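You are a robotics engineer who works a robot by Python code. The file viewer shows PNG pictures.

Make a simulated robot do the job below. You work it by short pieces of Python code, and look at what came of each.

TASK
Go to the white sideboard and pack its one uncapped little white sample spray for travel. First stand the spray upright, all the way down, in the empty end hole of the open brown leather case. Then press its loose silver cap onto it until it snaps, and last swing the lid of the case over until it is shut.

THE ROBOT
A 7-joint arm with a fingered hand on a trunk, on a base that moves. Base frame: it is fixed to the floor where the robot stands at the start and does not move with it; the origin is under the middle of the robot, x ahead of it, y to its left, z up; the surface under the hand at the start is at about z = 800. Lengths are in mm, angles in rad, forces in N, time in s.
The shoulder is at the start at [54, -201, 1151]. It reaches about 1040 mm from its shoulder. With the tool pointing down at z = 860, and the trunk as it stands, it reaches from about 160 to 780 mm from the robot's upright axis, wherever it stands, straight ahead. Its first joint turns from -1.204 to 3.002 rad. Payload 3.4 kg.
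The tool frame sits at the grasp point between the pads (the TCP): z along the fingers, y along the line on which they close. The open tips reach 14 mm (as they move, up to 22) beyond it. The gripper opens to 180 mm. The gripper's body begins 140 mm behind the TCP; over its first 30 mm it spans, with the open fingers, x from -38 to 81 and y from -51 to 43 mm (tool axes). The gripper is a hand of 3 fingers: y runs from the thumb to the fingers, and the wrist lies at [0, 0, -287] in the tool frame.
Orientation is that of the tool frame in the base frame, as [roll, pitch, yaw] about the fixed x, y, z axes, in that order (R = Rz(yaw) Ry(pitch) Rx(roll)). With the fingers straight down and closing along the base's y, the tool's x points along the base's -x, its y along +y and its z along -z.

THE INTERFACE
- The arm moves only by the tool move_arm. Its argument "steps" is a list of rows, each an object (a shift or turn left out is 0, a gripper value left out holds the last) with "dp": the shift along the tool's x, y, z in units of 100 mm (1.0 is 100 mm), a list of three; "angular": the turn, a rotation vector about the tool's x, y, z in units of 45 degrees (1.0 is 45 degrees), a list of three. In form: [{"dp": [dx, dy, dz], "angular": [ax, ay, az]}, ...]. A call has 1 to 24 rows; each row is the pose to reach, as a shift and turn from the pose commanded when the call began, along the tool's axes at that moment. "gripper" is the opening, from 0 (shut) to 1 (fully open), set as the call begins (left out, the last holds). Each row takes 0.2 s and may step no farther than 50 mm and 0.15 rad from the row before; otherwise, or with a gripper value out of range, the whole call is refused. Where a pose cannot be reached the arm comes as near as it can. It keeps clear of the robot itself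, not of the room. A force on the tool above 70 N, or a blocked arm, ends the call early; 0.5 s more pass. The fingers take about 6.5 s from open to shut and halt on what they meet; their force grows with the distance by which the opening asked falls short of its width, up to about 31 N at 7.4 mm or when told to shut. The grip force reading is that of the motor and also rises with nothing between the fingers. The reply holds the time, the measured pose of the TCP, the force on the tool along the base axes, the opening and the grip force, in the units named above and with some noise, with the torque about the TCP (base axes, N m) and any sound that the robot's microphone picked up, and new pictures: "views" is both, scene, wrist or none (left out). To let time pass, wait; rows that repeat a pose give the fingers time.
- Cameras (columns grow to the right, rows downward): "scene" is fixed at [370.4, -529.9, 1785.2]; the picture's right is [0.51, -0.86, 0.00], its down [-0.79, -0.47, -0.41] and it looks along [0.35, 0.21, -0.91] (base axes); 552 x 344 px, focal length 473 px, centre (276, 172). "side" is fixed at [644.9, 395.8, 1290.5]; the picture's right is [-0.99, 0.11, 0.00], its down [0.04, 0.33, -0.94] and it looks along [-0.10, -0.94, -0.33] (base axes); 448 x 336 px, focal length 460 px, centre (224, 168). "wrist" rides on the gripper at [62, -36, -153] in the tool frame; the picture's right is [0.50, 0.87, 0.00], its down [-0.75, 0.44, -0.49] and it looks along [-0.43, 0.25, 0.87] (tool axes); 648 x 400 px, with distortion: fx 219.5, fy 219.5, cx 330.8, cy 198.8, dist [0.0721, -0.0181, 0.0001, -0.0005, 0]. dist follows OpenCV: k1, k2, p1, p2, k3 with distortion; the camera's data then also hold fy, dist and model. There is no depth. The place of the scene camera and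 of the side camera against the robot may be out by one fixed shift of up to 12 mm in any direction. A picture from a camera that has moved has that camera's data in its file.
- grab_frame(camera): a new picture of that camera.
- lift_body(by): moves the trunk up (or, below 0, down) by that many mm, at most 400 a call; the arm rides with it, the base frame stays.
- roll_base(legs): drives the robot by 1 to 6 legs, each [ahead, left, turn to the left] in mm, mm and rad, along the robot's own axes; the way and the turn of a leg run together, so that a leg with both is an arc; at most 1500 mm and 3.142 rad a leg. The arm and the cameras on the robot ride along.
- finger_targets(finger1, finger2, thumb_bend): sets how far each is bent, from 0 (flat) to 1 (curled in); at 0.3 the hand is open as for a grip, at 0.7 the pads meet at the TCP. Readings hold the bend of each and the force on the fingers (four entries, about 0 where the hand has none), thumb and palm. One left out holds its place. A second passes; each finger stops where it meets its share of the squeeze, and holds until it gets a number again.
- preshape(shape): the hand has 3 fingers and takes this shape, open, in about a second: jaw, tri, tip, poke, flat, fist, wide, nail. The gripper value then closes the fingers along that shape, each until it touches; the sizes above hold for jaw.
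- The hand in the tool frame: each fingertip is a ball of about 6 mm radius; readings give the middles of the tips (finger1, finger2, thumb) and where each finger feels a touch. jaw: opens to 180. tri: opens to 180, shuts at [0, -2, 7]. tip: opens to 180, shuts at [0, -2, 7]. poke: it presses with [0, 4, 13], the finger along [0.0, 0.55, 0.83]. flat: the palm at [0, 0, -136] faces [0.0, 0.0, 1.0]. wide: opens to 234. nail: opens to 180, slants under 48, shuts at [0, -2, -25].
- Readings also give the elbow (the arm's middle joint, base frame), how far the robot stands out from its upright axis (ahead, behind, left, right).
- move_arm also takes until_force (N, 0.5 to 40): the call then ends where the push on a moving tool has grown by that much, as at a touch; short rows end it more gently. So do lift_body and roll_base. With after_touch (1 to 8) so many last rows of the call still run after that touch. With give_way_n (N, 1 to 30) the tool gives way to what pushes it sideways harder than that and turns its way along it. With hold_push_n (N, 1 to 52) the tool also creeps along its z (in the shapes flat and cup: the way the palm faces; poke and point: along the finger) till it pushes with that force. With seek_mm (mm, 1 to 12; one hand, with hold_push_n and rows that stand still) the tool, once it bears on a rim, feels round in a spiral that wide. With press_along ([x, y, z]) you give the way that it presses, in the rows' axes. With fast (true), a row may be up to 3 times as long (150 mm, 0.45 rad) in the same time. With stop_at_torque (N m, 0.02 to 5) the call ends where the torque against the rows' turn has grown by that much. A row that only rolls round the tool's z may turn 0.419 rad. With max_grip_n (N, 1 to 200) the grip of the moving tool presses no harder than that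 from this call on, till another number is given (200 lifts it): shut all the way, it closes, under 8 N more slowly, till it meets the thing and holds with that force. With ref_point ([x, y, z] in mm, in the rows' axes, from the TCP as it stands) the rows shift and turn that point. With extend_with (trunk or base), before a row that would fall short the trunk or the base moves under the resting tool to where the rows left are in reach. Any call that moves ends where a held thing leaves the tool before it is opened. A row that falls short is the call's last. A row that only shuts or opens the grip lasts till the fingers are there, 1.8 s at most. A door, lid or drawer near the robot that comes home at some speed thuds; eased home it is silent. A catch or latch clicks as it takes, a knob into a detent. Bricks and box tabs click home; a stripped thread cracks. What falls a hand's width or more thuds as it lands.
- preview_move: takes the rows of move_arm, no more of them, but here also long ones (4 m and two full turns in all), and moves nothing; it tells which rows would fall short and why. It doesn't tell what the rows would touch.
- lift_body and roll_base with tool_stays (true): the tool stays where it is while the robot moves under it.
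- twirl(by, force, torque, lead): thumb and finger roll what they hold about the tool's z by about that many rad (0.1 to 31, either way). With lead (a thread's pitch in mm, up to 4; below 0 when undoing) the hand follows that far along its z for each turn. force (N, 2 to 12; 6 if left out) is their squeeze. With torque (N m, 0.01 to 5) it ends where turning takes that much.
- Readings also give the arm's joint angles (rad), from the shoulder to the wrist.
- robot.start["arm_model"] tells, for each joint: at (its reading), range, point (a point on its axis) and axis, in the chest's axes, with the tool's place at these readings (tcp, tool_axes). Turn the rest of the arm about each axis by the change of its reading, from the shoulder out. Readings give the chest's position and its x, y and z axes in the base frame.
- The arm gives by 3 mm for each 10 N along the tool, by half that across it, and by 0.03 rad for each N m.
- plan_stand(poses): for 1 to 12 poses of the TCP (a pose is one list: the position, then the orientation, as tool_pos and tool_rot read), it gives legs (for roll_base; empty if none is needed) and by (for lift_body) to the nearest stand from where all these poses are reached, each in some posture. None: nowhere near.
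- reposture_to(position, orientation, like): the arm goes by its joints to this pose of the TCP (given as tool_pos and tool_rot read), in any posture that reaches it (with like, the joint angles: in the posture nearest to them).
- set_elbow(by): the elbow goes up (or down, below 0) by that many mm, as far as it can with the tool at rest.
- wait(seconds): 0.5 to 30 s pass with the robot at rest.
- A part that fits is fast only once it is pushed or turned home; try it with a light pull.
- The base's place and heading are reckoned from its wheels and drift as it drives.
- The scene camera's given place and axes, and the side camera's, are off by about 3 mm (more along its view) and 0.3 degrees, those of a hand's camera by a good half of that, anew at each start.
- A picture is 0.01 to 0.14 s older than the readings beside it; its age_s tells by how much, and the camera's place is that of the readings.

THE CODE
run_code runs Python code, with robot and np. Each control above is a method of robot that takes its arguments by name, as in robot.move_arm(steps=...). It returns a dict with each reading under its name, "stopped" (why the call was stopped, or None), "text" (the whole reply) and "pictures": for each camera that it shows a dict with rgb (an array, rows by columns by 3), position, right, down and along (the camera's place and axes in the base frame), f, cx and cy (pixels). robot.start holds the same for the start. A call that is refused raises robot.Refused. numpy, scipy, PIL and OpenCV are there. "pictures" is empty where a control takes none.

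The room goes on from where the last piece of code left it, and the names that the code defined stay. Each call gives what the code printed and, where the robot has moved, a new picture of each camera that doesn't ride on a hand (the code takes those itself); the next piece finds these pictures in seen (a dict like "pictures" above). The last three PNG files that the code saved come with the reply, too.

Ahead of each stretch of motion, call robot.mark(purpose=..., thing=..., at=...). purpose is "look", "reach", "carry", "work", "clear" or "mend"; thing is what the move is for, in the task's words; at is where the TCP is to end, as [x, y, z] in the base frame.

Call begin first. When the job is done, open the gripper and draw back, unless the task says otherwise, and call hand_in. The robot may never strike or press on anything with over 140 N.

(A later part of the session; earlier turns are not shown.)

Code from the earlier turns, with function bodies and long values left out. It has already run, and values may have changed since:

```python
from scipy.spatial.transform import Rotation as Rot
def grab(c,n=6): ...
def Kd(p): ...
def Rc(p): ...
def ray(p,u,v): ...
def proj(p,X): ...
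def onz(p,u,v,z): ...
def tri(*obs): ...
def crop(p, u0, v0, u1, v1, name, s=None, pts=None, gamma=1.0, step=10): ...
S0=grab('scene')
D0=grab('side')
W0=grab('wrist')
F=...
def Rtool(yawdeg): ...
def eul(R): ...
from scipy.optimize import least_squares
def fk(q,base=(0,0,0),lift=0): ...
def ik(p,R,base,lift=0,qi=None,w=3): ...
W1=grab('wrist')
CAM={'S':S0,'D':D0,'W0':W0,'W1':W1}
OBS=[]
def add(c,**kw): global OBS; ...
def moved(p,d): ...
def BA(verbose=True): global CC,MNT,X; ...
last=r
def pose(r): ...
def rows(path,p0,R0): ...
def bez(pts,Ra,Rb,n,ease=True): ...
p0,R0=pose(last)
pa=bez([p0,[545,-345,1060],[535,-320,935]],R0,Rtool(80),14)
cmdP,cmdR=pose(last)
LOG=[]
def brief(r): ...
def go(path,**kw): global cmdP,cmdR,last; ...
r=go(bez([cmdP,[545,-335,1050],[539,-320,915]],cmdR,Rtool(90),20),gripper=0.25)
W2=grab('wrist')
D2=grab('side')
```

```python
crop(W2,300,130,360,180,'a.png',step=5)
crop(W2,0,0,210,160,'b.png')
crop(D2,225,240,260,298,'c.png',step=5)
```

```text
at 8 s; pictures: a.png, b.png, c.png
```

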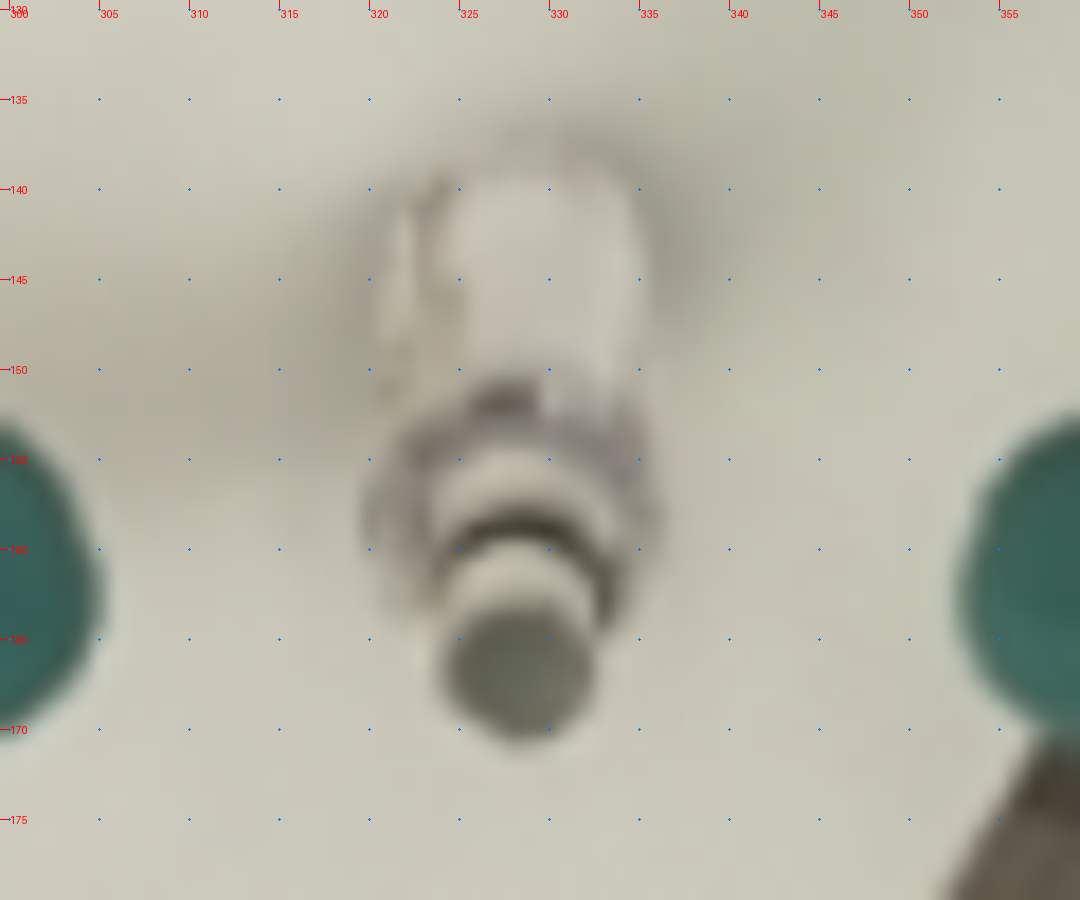

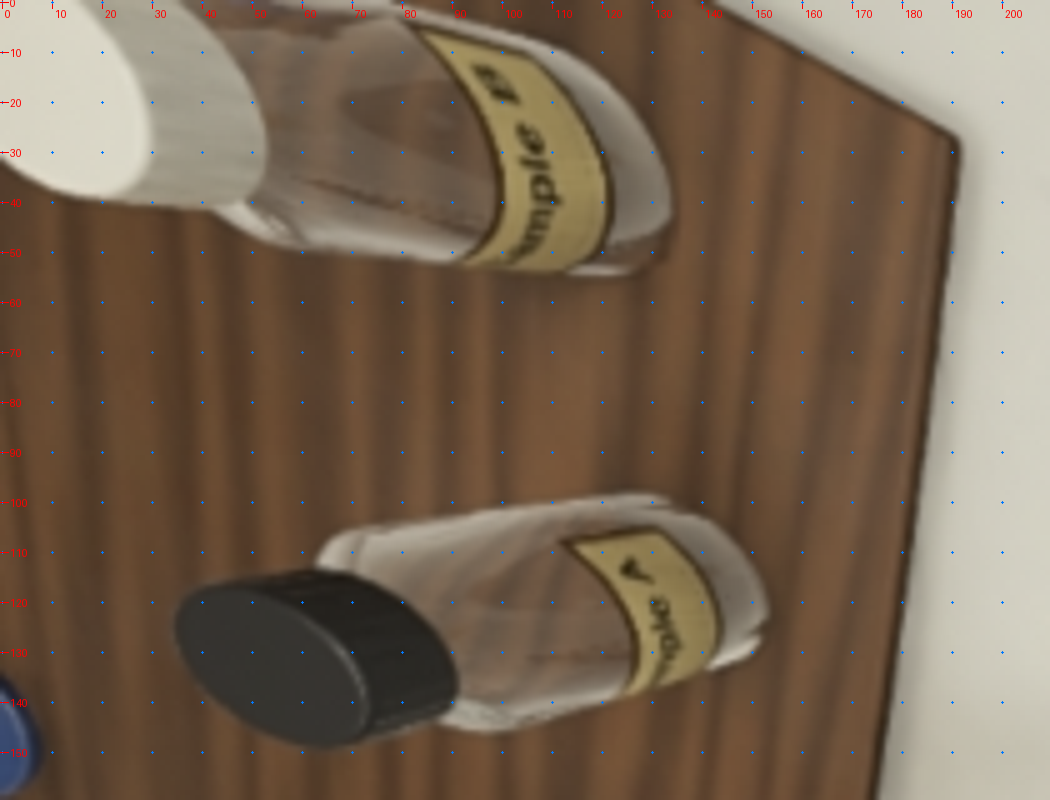

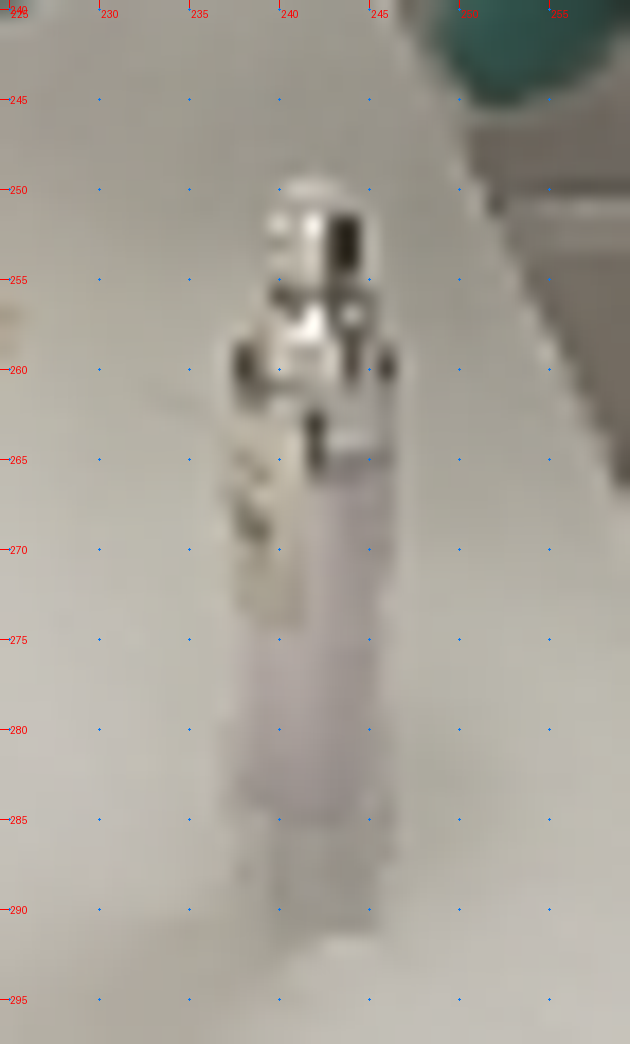

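```python
CAM['W2']=W2
add('W2',spraytop=(328.2,166.8),matFR=(191.8,27.4),blackcap=(54.5,132.8))
BA()
def circ(c,rad,n=24):
    a=np.linspace(0,2*np.pi,n,endpoint=False);return np.array(c)+rad*np.c_[np.cos(a),np.sin(a),0*a]
sp=X['spraytop']
def zat(p,u,v,xy):
    o,w=ray(p,u,v);t=(np.array(xy[:2])-o[:2])@w[:2]/(w[:2]@w[:2]);return o+w*t
for v in (250.3,255.5,259.5,289): print(v,zat(CC['D'],241.8,v,sp))
pts=np.vstack([circ(sp,4),circ(sp-[0,0,9],5.2),circ(sp-[0,0,17],8.3),circ(sp-[0,0,76],8.3)])
def withpic(c,p): q=dict(CC[c]);q['rgb']=p['rgb'];return q
def tipsof(r):
    p,R=pose(r);return p+np.array(r['fingertips'])@R.T
crop(CC['W2'],280,130,380,220,'a.png',pts=np.vstack([pts,tipsof(last)]))
crop(withpic('D',D2),210,220,270,298,'b.png',pts=np.vstack([pts,tipsof(last)]))
```

```text
S rms 0.18 []
D rms 0.2 []
W0 rms 0.26 []
W1 rms 0.16 []
W2 rms 0.12 []
mount [ 0.77 -0.67 -2.36] [ 1.64 -4.99 -0.6 ] [1.05 1.23 2.09 0.   0.   0.  ]
spraytop [ 536.73 -318.74  876.49] [0.76 1.04 2.76]
captop [ 649.57 -428.2   823.46] [1.12 1.02 3.1 ]
cap2top [ 834.44 -560.44  888.33] [1.92 1.25 3.15]
cap3top [ 837.04 -589.74  888.02] [1.97 1.32 3.2 ]
lidrimL [ 892.92 -503.41  935.21] [2.14 1.29 3.01]
lidtopL [ 943.23 -498.18  926.56] [2.37 1.39 3.07]
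lidrimR [ 907.22 -697.84  935.37] [2.5  1.85 3.44]
lidtopR [ 957.66 -694.02  926.66] [2.71 1.9  3.49]
matFR [ 699.97 -349.13  804.3 ] [1.28 1.07 3.09]
whitecap [ 757.17 -309.55  888.04] [1.49 1.29 2.83]
blackcap [ 731.91 -241.61  888.42] [1.43 1.47 2.71]
ambercap [ 881.19 -240.83  888.18] [2.02 1.69 2.9 ]
baseFLbot [ 787.81 -509.77  802.61] [1.74 1.19 3.36]
baseBLtop [ 873.51 -502.47  845.73] [2.08 1.32 3.28]
baseBRtop [ 888.31 -699.77  845.7 ] [2.41 1.84 3.71]
baseFRbot [ 804.26 -706.51  799.44] [2.21 1.74 3.99]
hole4 [ 839.81 -619.56  831.44] [2.2  1.44 3.6 ]
hole1 [ 833.22 -531.08  831.74] [2.07 1.24 3.44]
cap5top [ 840.99 -648.59  888.01] [3.4  1.72 5.22]
cap6top [ 845.27 -678.64  884.95] [3.24 1.87 4.95]
250.3 [ 537.06 -318.79  876.74]
255.5 [ 536.92 -318.77  866.24]
259.5 [ 536.81 -318.75  858.1 ]
289 [ 535.99 -318.62  796.39]
at 8 s; pictures: a.png, b.png
```

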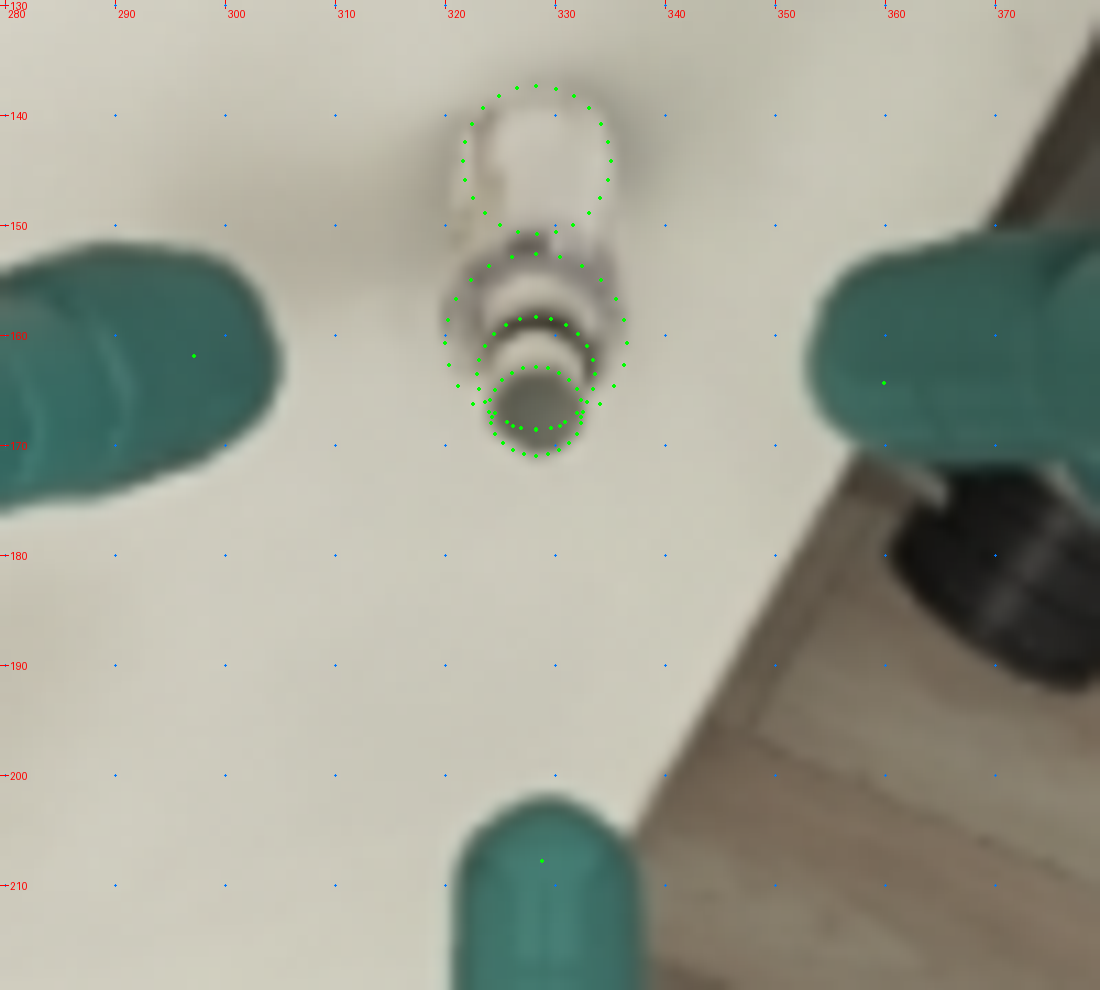

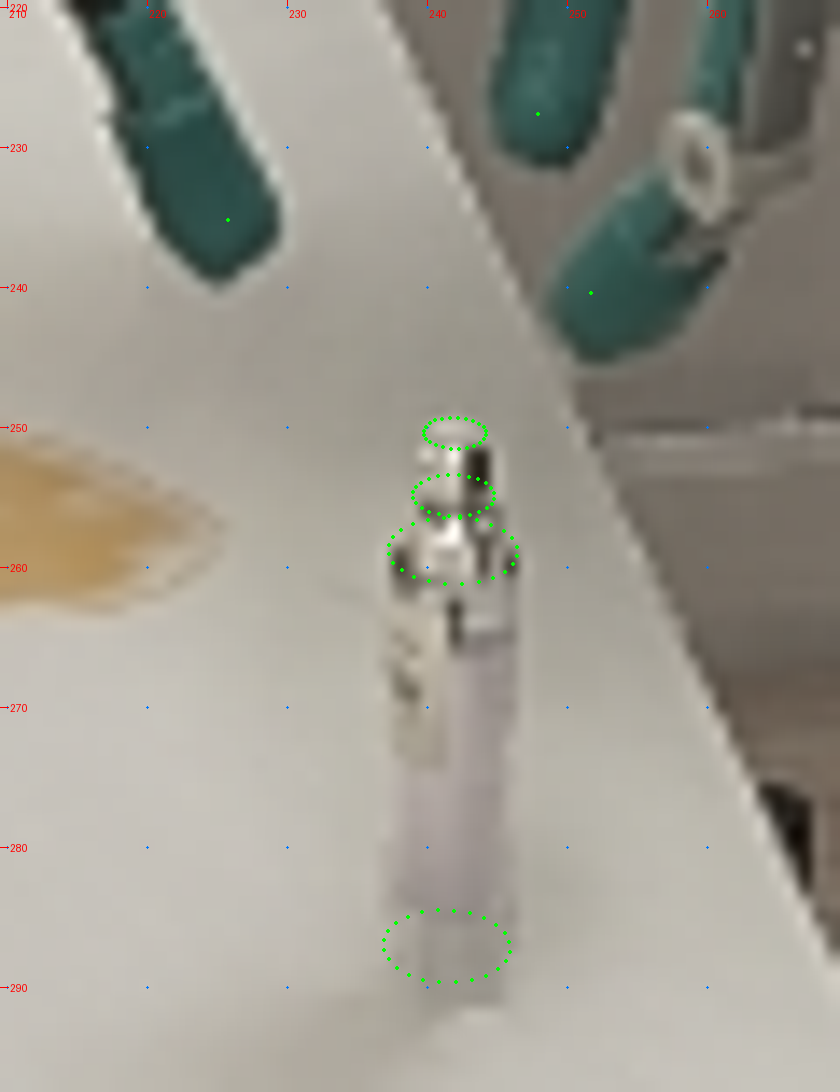

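```python
robot.mark(purpose='reach',thing='uncapped little white sample spray',at=[537,-319,858])
r=go(bez([cmdP,[538.6,-318.2,890],[538.6,-318.2,858.3]],cmdR,cmdR,6),gripper=0.16)
W3=grab('wrist');D3=grab('side')
print(r['fingertips'],tipsof(r).mean(0))
W3c=moved(W3,MNT)
crop(W3c,280,140,380,230,'a.png',pts=np.vstack([pts,tipsof(last)]))
crop(withpic('D',D3),210,220,270,298,'b.png',pts=np.vstack([tipsof(last)]))
```

```text
t 9.7 stopped None pos [ 538.1 -318.   859.8] err [-0.5  0.2  1.5] roterr(mrad) [-2.    3.59 -1.21] F [-0.1, 0.2, -0.5] T [0.0, 0.01, -0.05] w 28.3 ff 0.0
[[18.1, 10.6, 7.3], [-18.2, 10.1, 7.5], [-0.2, -20.7, 6.3]] [ 538.07 -317.91  852.77]
at 10 s; pictures: scene, side, a.png, b.png
```

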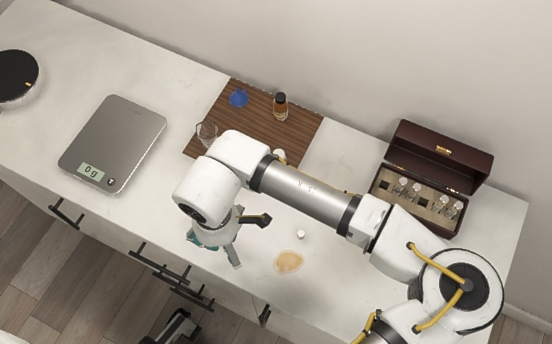

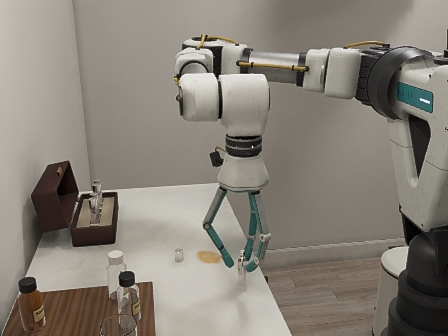

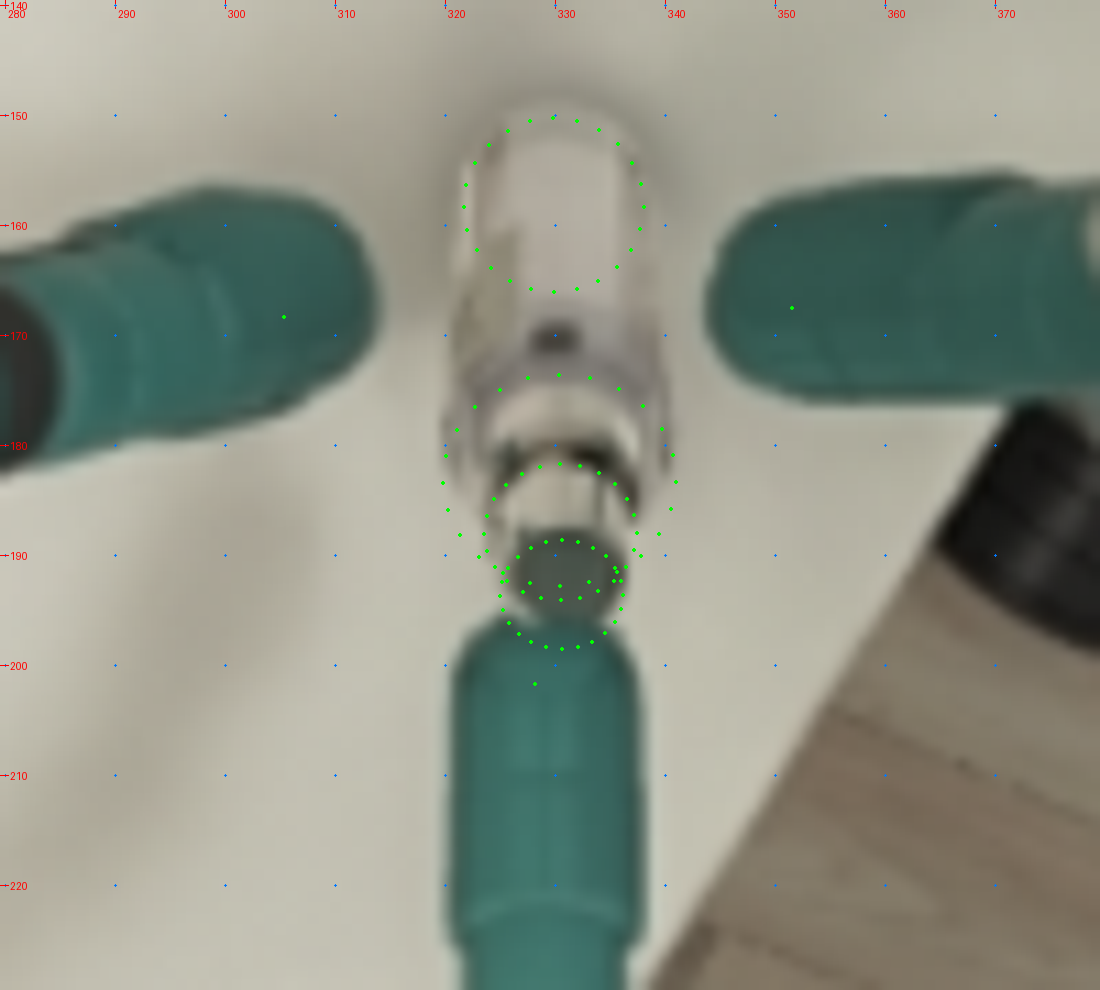

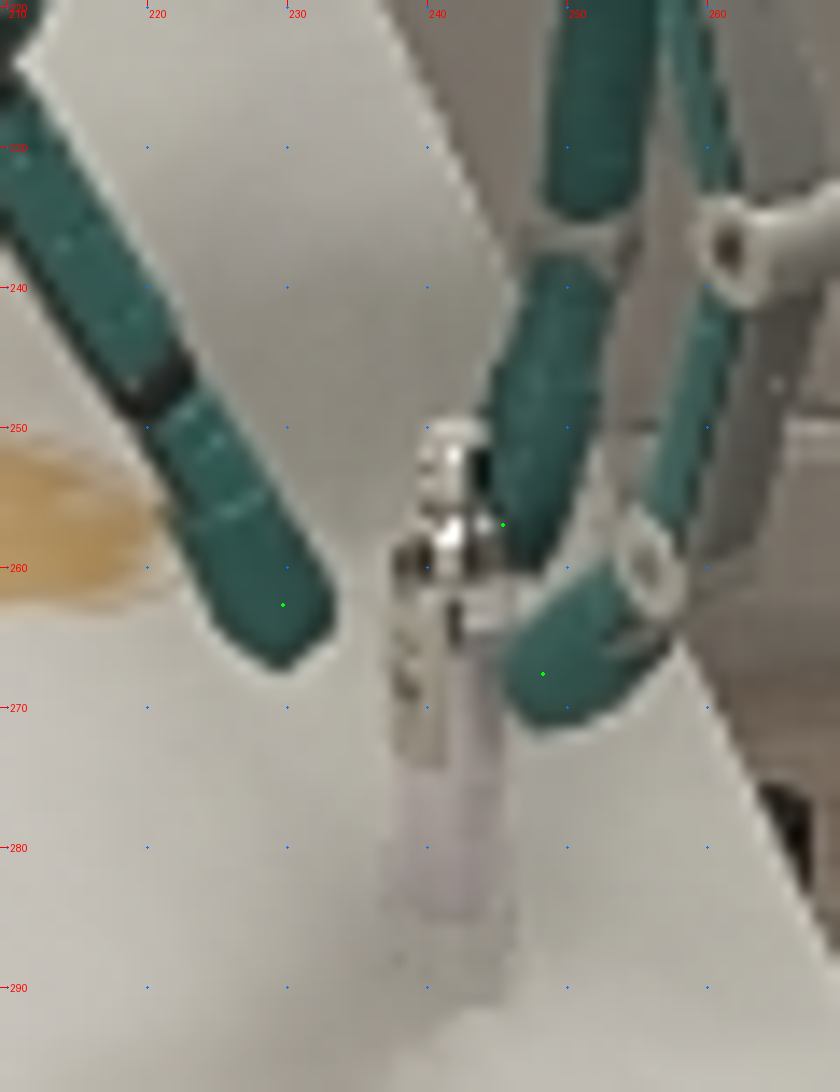

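```python
CAM['W3']=W3; add('W3',spraytop=(330.8,192.2))
tp=cmdP+[-1.1,-1.1,-1.8]
r=go([(tp,cmdR)]*3,gripper=0,max_grip_n=7)
print(r['text'])
W4=grab('wrist');D4=grab('side')
crop(moved(W4,MNT),280,140,380,230,'a.png',pts=np.vstack([pts,tipsof(last)]))
crop(withpic('D',D4),210,220,270,298,'b.png',pts=np.vstack([tipsof(last)]))
```

```text
t 10.8 stopped None pos [ 536.  -317.9  857.8] err [-1.5  1.4  1.3] roterr(mrad) [-2.    3.59 -1.21] F [-0.8, 0.2, 0.3] T [0.0, -0.01, -0.02] w 13.4 ff 6.9
time: 10.8
tool_pos: [536.0, -317.9, 857.8]
tool_rot: [3.138, -0.002, -1.572]
force: [-0.8, 0.2, 0.3]
mean force: [-0.17, 0.02, 0.31]
ft_torque: [0.0, -0.01, -0.02]
width: 13.4
finger_force: 6.9
shape: jaw
bend: [0.67, 0.67, 0.67]
finger forces: [5.2, 5.2, 0.0, 0.0, 5.3, 0.0]
fingertips: [[10.3, 7.2, 7.1], [-10.7, 5.7, 7.1], [0.2, -10.6, 6.9]]
touch: [[7.4, 5.1, 6.8], [-7.9, 4.2, 6.5], [-0.2, -7.1, 6.8]]
joint angles: [1.747, 0.48, -1.646, 2.068, -1.545, 1.51, 1.593]
elbow: [575.0, -666.0, 1170.0]
joints allow a turn about the tool's z of: [1.396, -4.538]
trunk travel left (down, up): [-259.0, 283.0]
robot x, y, heading: [160.1, -316.6, 0.007]
stands out: [498.0, 280.0, 265.0, 419.0]
chest position: [201.9, -324.6, 1151.1]
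chest axes: [[0.9931, 0.0072, -0.1173], [-0.0069, 1.0, 0.0029], [0.1173, -0.0021, 0.9931]]
at 11 s; pictures: scene, side, a.png, b.png
```

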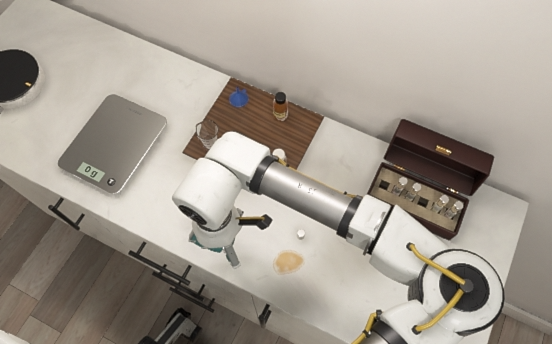

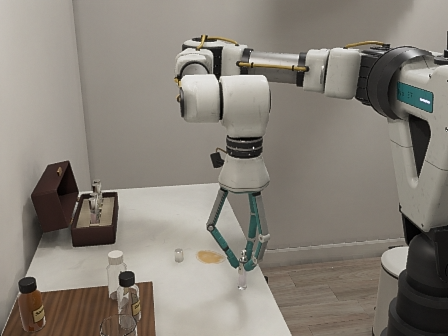

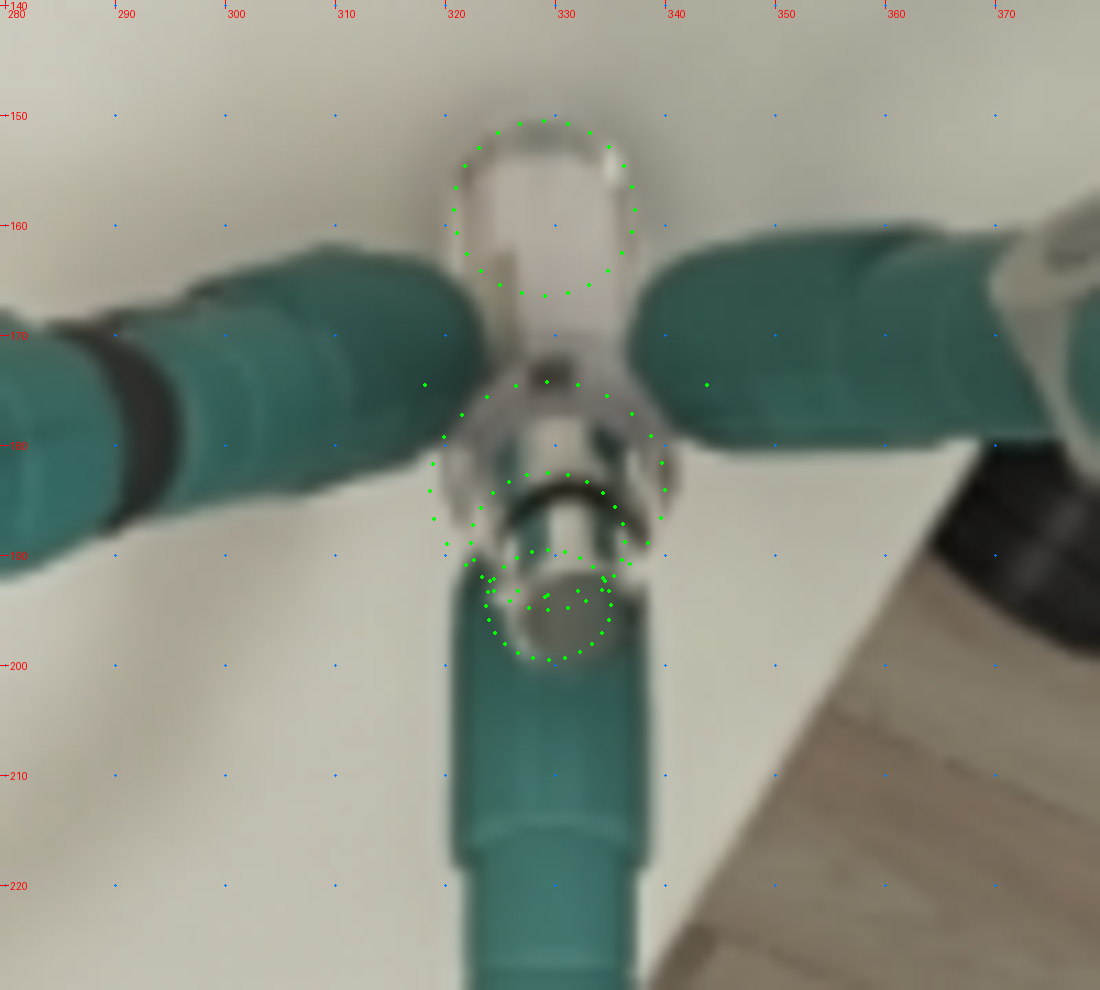

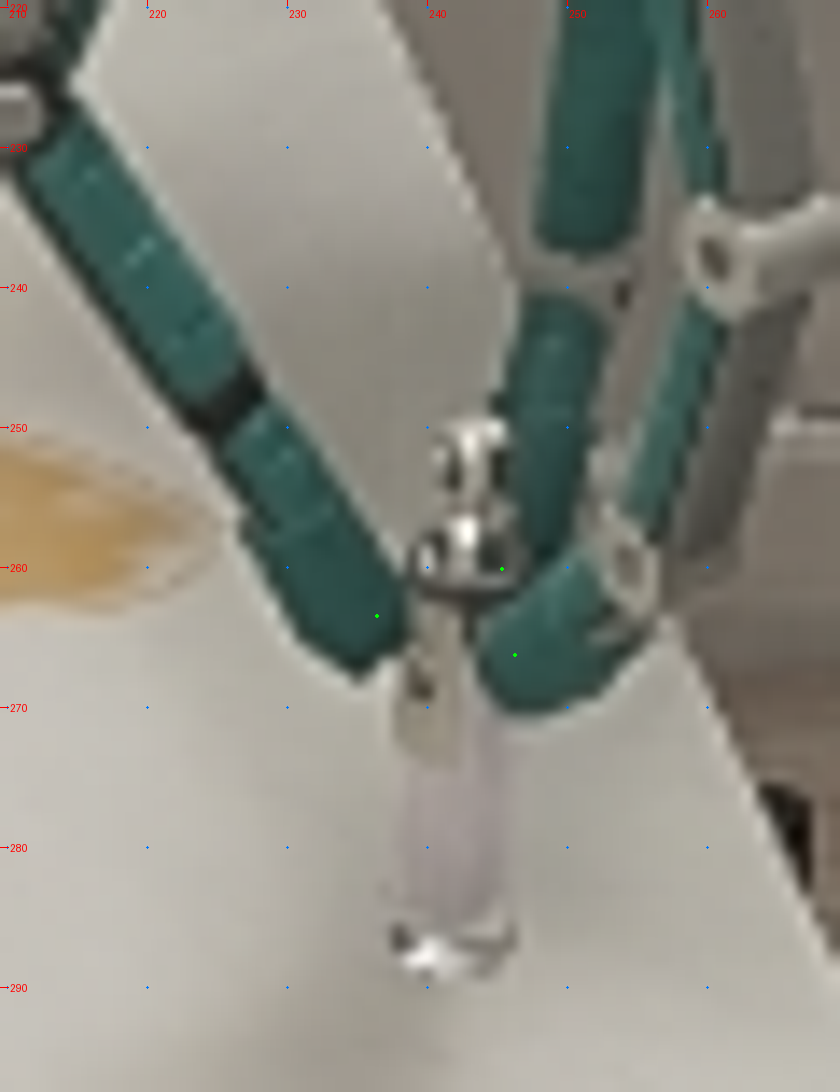

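```python
pg,Rg=pose(last)
W4c=moved(W4,MNT)
top4=tri((W4c,331.3,195.3),(CC['D'],243,250.4));print(top4,Rg.T@(top4[0]-pg),Rg.T@(np.array([536.9,-318.9,800])-pg))
robot.mark(purpose='carry',thing='uncapped little white sample spray',at=[833,-531,864])
a=cmdP.copy()
path=bez([a,a+[0,0,130],[600,-365,1000],[805,-512,1010],[825,-528,938]],cmdR,Rtool(169.5),20)
r=go(path,max_grip_n=14)
print(r['text'])
W5=grab('wrist');D5=grab('side');S5=grab('scene');r5=r
W5c=moved(W5,MNT)
crop(W5c,0,0,648,400,'a.png',s=3,step=20,pts=list(X.values()))
crop(withpic('D',D5),30,110,140,250,'b.png',pts=np.vstack([tipsof(last)]))
```

```text
(array([ 535.05, -318.82,  876.35]), array([0.16, 0.16])) [  0.96   1.02 -18.55] [ 0.88 -1.11 57.8 ]
t 15.5 stopped None pos [ 823.5 -527.   937.1] err [-1.5  1.  -0.9] roterr(mrad) [-3.96  3.79 -2.73] F [0.7, 0.2, -0.1] T [0.0, 0.0, 0.01] w 13.5 ff 13.7
time: 15.5
tool_pos: [823.5, -527.0, 937.1]
tool_rot: [3.137, 0.003, -0.186]
force: [0.7, 0.2, -0.1]
ft_torque: [0.0, 0.0, 0.01]
width: 13.5
finger_force: 13.7
shape: jaw
bend: [0.68, 0.68, 0.67]
finger forces: [12.3, 12.4, 0.0, 0.0, 12.6, 0.0]
fingertips: [[10.1, 6.6, 7.5], [-9.8, 6.0, 6.8], [0.0, -10.2, 5.9]]
touch: [[6.4, 4.9, 6.9], [-7.0, 4.0, 7.0], [0.8, -6.5, 5.8]]
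joint angles: [1.778, 0.682, -1.522, 1.227, -1.545, 1.698, -0.831]
elbow: [537.5, -735.2, 1182.6]
joints allow a turn about the tool's z of: [3.84, -2.094]
trunk travel left (down, up): [-259.0, 283.0]
robot x, y, heading: [160.1, -316.6, 0.007]
stands out: [752.0, 280.0, 265.0, 496.0]
chest position: [202.5, -324.5, 1152.5]
chest axes: [[0.9931, 0.0074, -0.1168], [-0.0069, 1.0, 0.0043], [0.1168, -0.0035, 0.9931]]
at 15 s; pictures: scene, side, a.png, b.png
```

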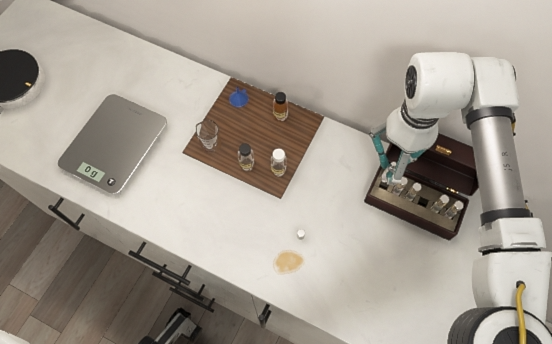

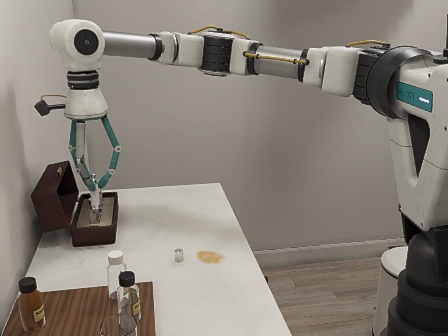

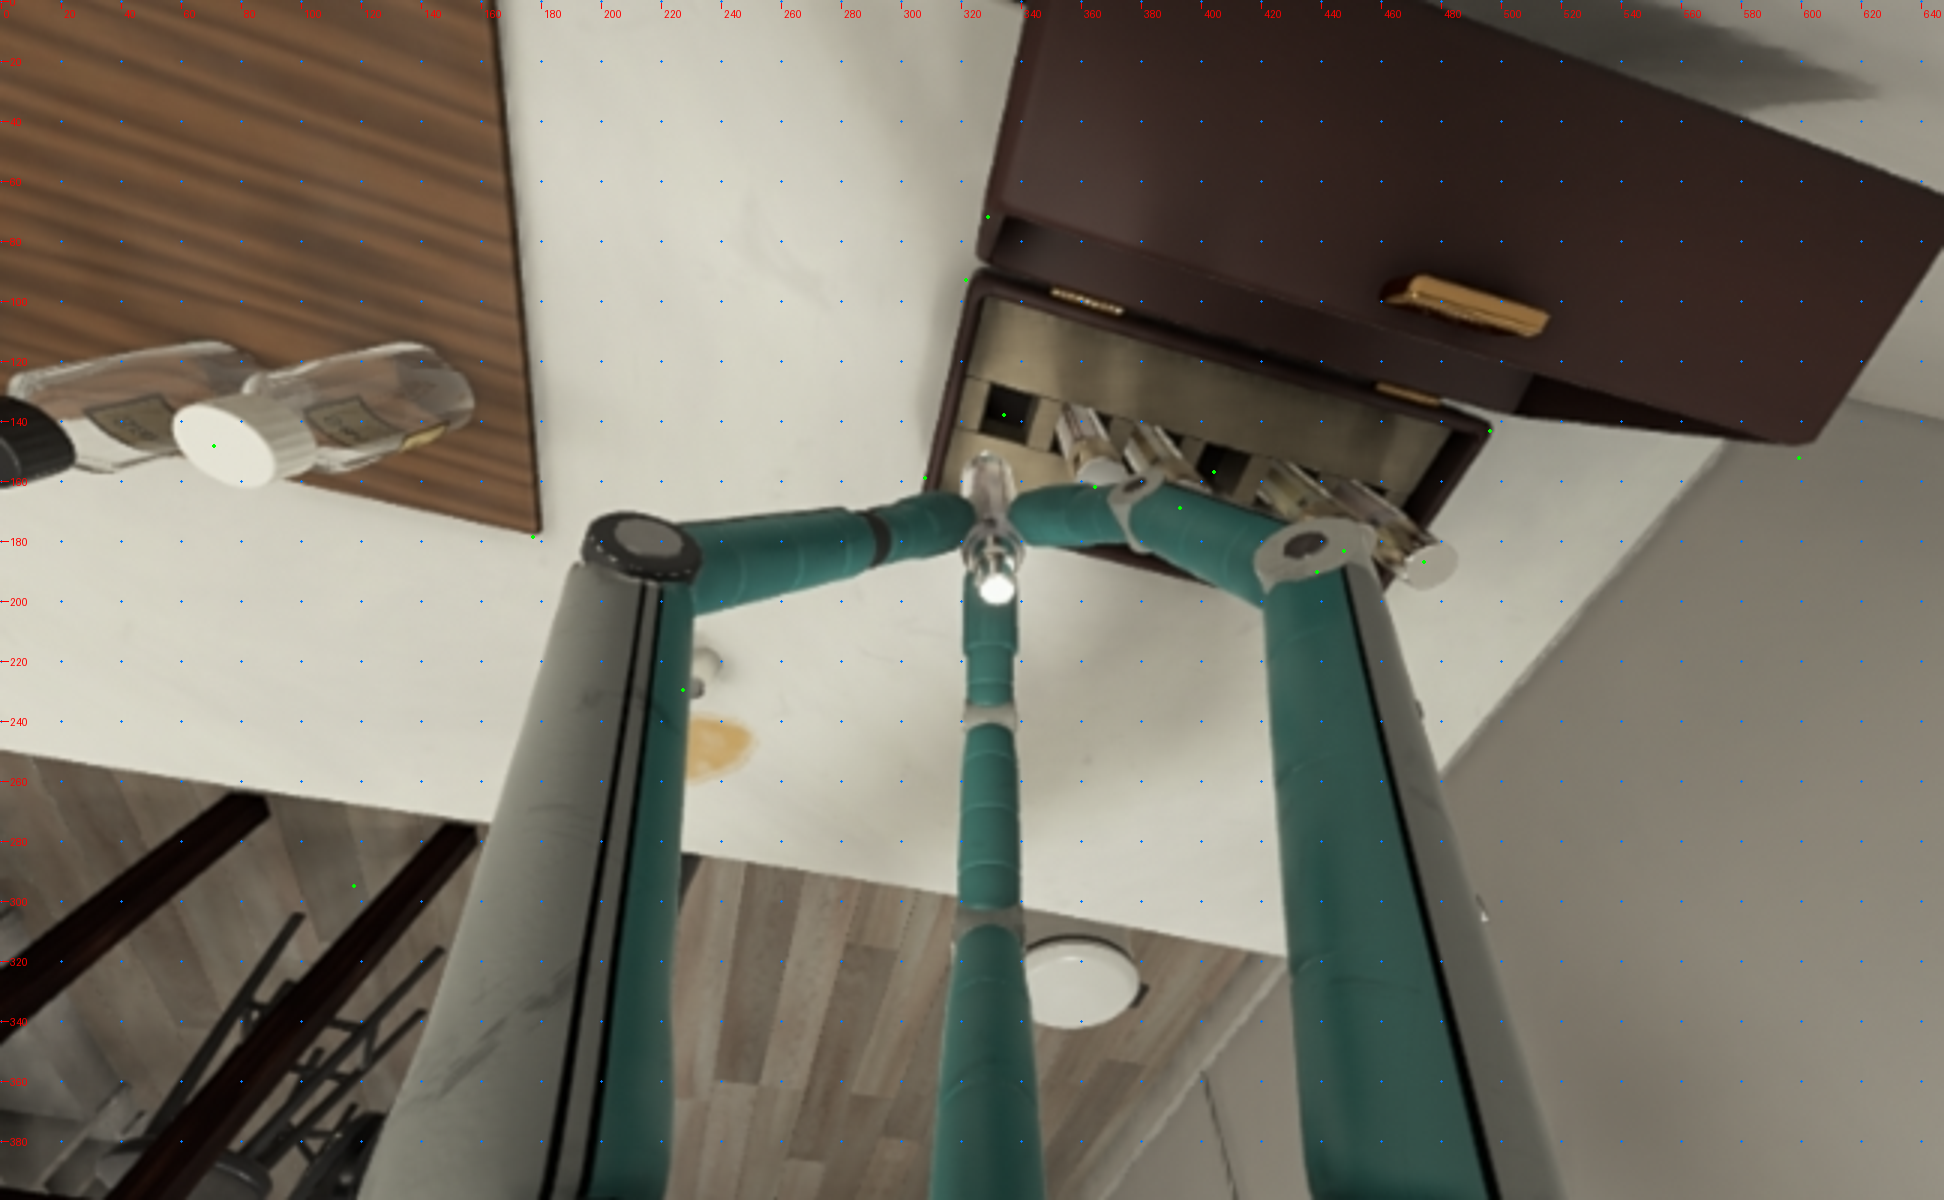

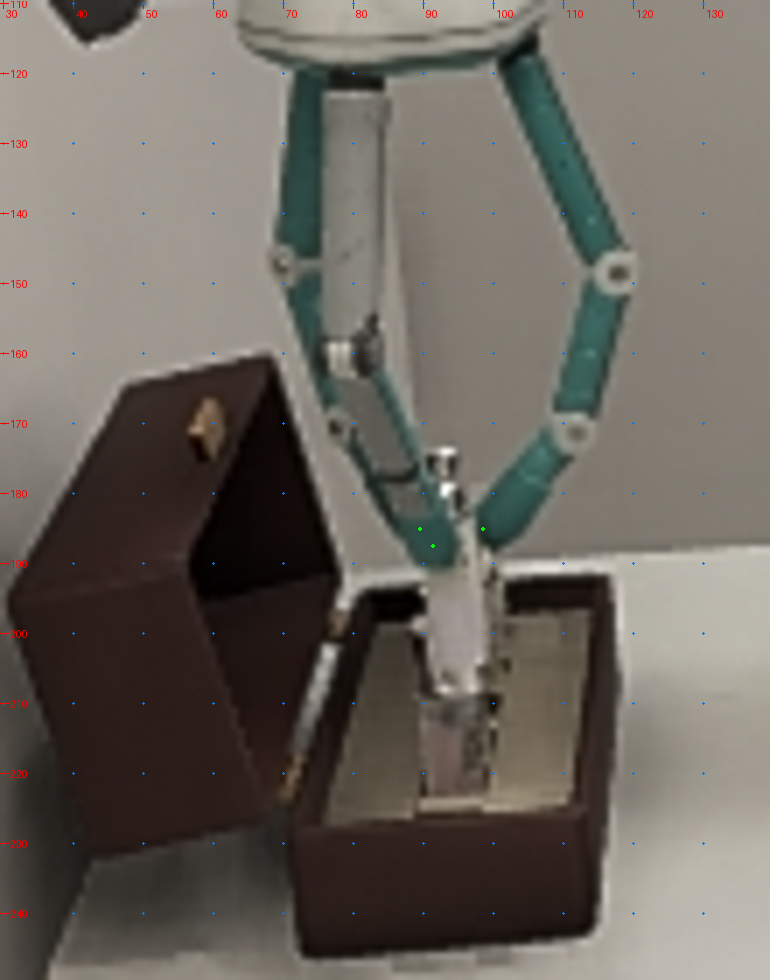

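```python
crop(W5c,300,115,390,210,'a.png',gamma=.7,step=5)
crop(W5c,430,80,630,210,'b.png',gamma=.5)
crop(W5c,40,120,200,190,'c.png',gamma=.8)
```

```text
at 15 s; pictures: a.png, b.png, c.png
```

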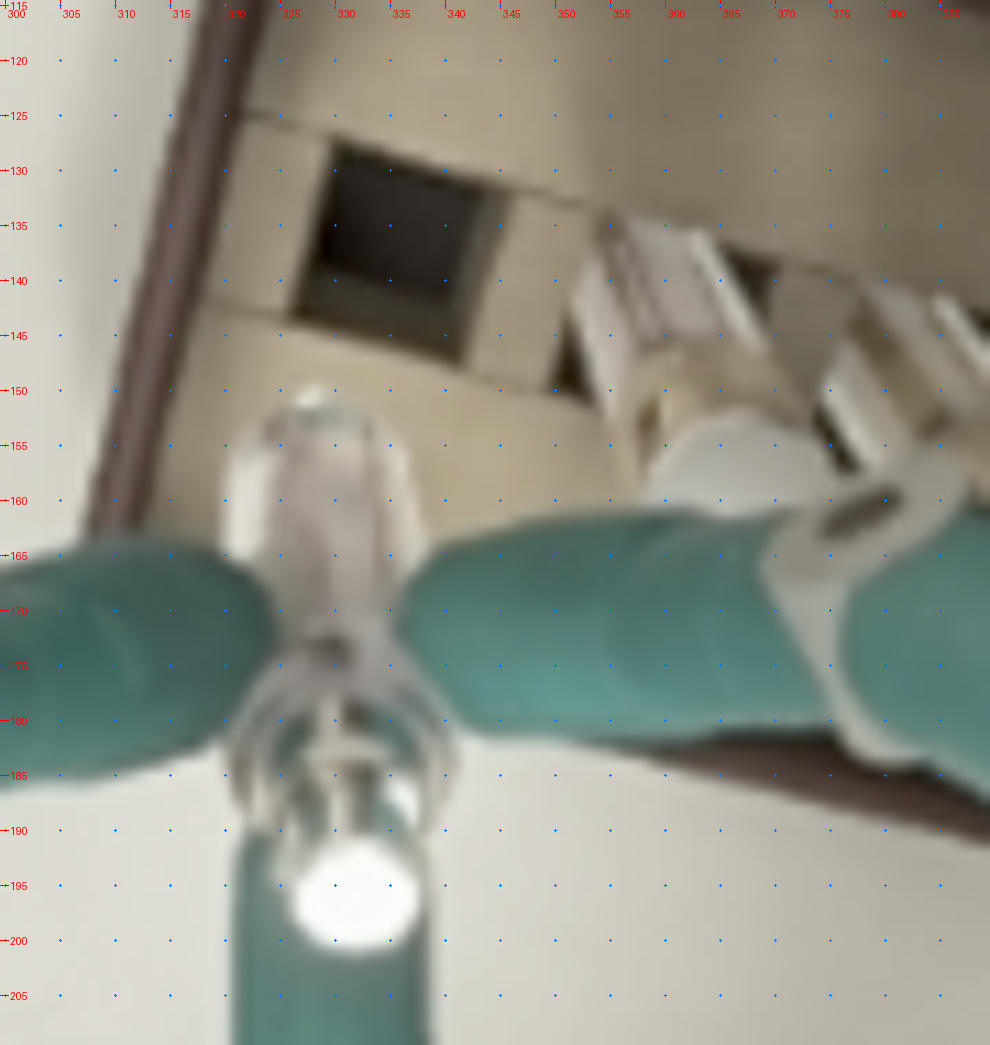

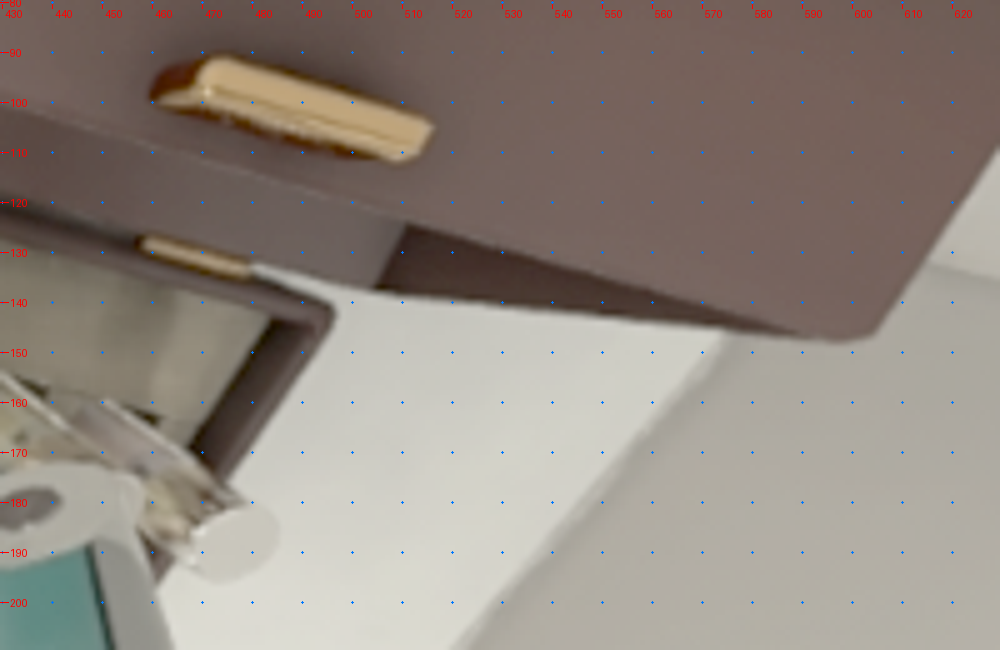

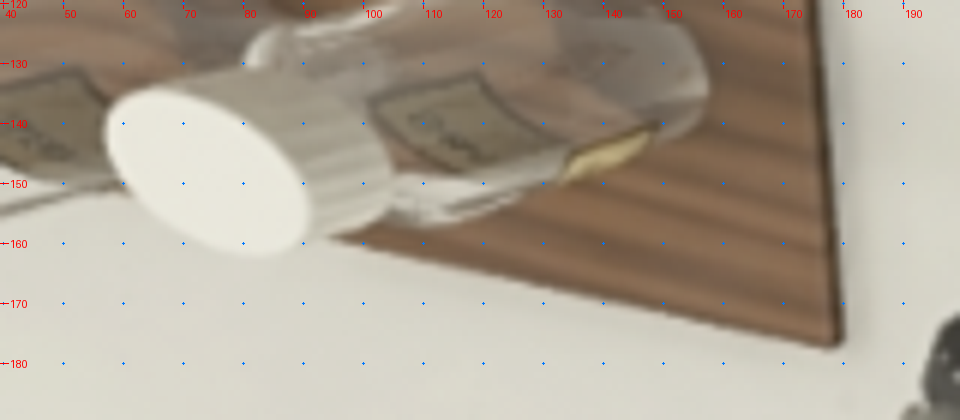

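```python
CAM['W5']=W5
hc=np.array([(329.6,126.8),(346.4,131.6),(341.7,148.2),(325.4,143.6)])
add('W5',hole1=tuple(hc.mean(0)),cap6top=(476.3,188.2),whitecap=(74.5,148.1),matFR=(179.3,177.6),baseBRtop=(497.5,140.8),cap2top=(366.8,160.3),lidrimR=(602.5,150))
BA()
h=X['hole1']
cs=np.array([onz(CC['W5'],*c,h[2]) for c in hc]);print(cs,np.linalg.norm(cs-np.roll(cs,1,0),axis=1))
print('floor corner',zat(CC['W5'],340.0,142.3,cs[2]))
p5,R5=pose(r5)
W5c=moved(W5,MNT)
vt=R5.T@(onz(W5c,331.9,196,p5[2]+18.6)-p5); vb=R5.T@(onz(W5c,328.3,158.9,p5[2]-57.5)-p5)
print('vial top,bottom in tool',vt,vb,'lean deg',np.degrees(np.linalg.norm((vb-vt)[:2])/76),'world',R5@vt+p5,R5@vb+p5)
print('D', proj(CC['D'],[R5@vt+p5,R5@vb+p5]))
vp=np.vstack([circ(R5@vt+p5,4),circ(R5@(vt+(vb-vt)*19/76)+p5,8.3),circ(R5@vb+p5,8.3)])
crop(W5c,300,115,390,210,'a.png',gamma=.7,step=5,pts=vp)
crop(withpic('D',D5),70,160,120,230,'b.png',pts=vp)
```

```text
S rms 0.19 []
D rms 0.22 []
W0 rms 0.27 []
W1 rms 0.17 []
W2 rms 0.12 []
W3 rms 0.11 []
W5 rms 0.09 []
mount [ 0.42 -0.98 -2.46] [ 2.03 -3.49 -2.07] [0.64 1.16 1.98 0.   0.   0.  ]
spraytop [ 537.33 -318.89  875.38] [0.48 0.61 2.41]
captop [ 650.47 -428.7   821.87] [0.59 0.65 2.49]
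cap2top [ 836.03 -561.77  886.61] [0.6  0.57 2.36]
cap3top [ 838.48 -591.12  886.39] [0.82 0.73 2.44]
lidrimL [ 894.45 -504.56  933.98] [0.87 0.7  2.41]
lidtopL [ 944.95 -499.37  925.33] [0.95 0.75 2.43]
lidrimR [ 908.75 -699.75  933.96] [0.82 1.16 2.39]
lidtopR [ 959.51 -695.86  924.77] [1.17 1.18 2.6 ]
matFR [ 701.27 -349.52  802.63] [0.48 0.47 2.39]
whitecap [ 758.12 -310.23  887.04] [0.54 0.54 2.32]
blackcap [ 733.08 -241.9   887.72] [0.64 0.65 2.34]
ambercap [ 882.75 -241.31  887.32] [0.88 0.8  2.44]
baseFLbot [ 789.19 -510.71  800.7 ] [0.8  0.73 2.54]
baseBLtop [ 875.13 -503.52  844.08] [0.86 0.77 2.5 ]
baseBRtop [ 890.34 -701.16  842.67] [0.81 1.09 2.57]
baseFRbot [ 805.47 -708.23  797.39] [1.22 1.08 2.91]
hole4 [ 841.15 -620.98  829.72] [1.14 0.86 2.69]
hole1 [ 833.99 -531.96  830.81] [0.61 0.57 2.45]
cap5top [ 841.87 -650.03  887.1 ] [2.76 1.16 4.73]
cap6top [ 844.65 -679.62  886.35] [0.74 0.83 2.4 ]
[[ 842.9  -521.11  830.81]
 [ 844.3  -541.2   830.81]
 [ 824.39 -543.    830.81]
 [ 823.14 -522.71  830.81]] [19.82 20.15 19.99 20.32]
floor corner [ 823.93 -542.17  804.43]
vial top,bottom in tool [  0.3    2.61 -18.59] [-0.53 -0.36 57.5 ] lean deg 2.3259356852622908 world [ 823.39 -529.54  955.7 ] [ 822.83 -526.77  879.6 ]
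D [[ 92.62 173.87]
 [ 96.05 207.65]]
at 15 s; pictures: a.png, b.png
```

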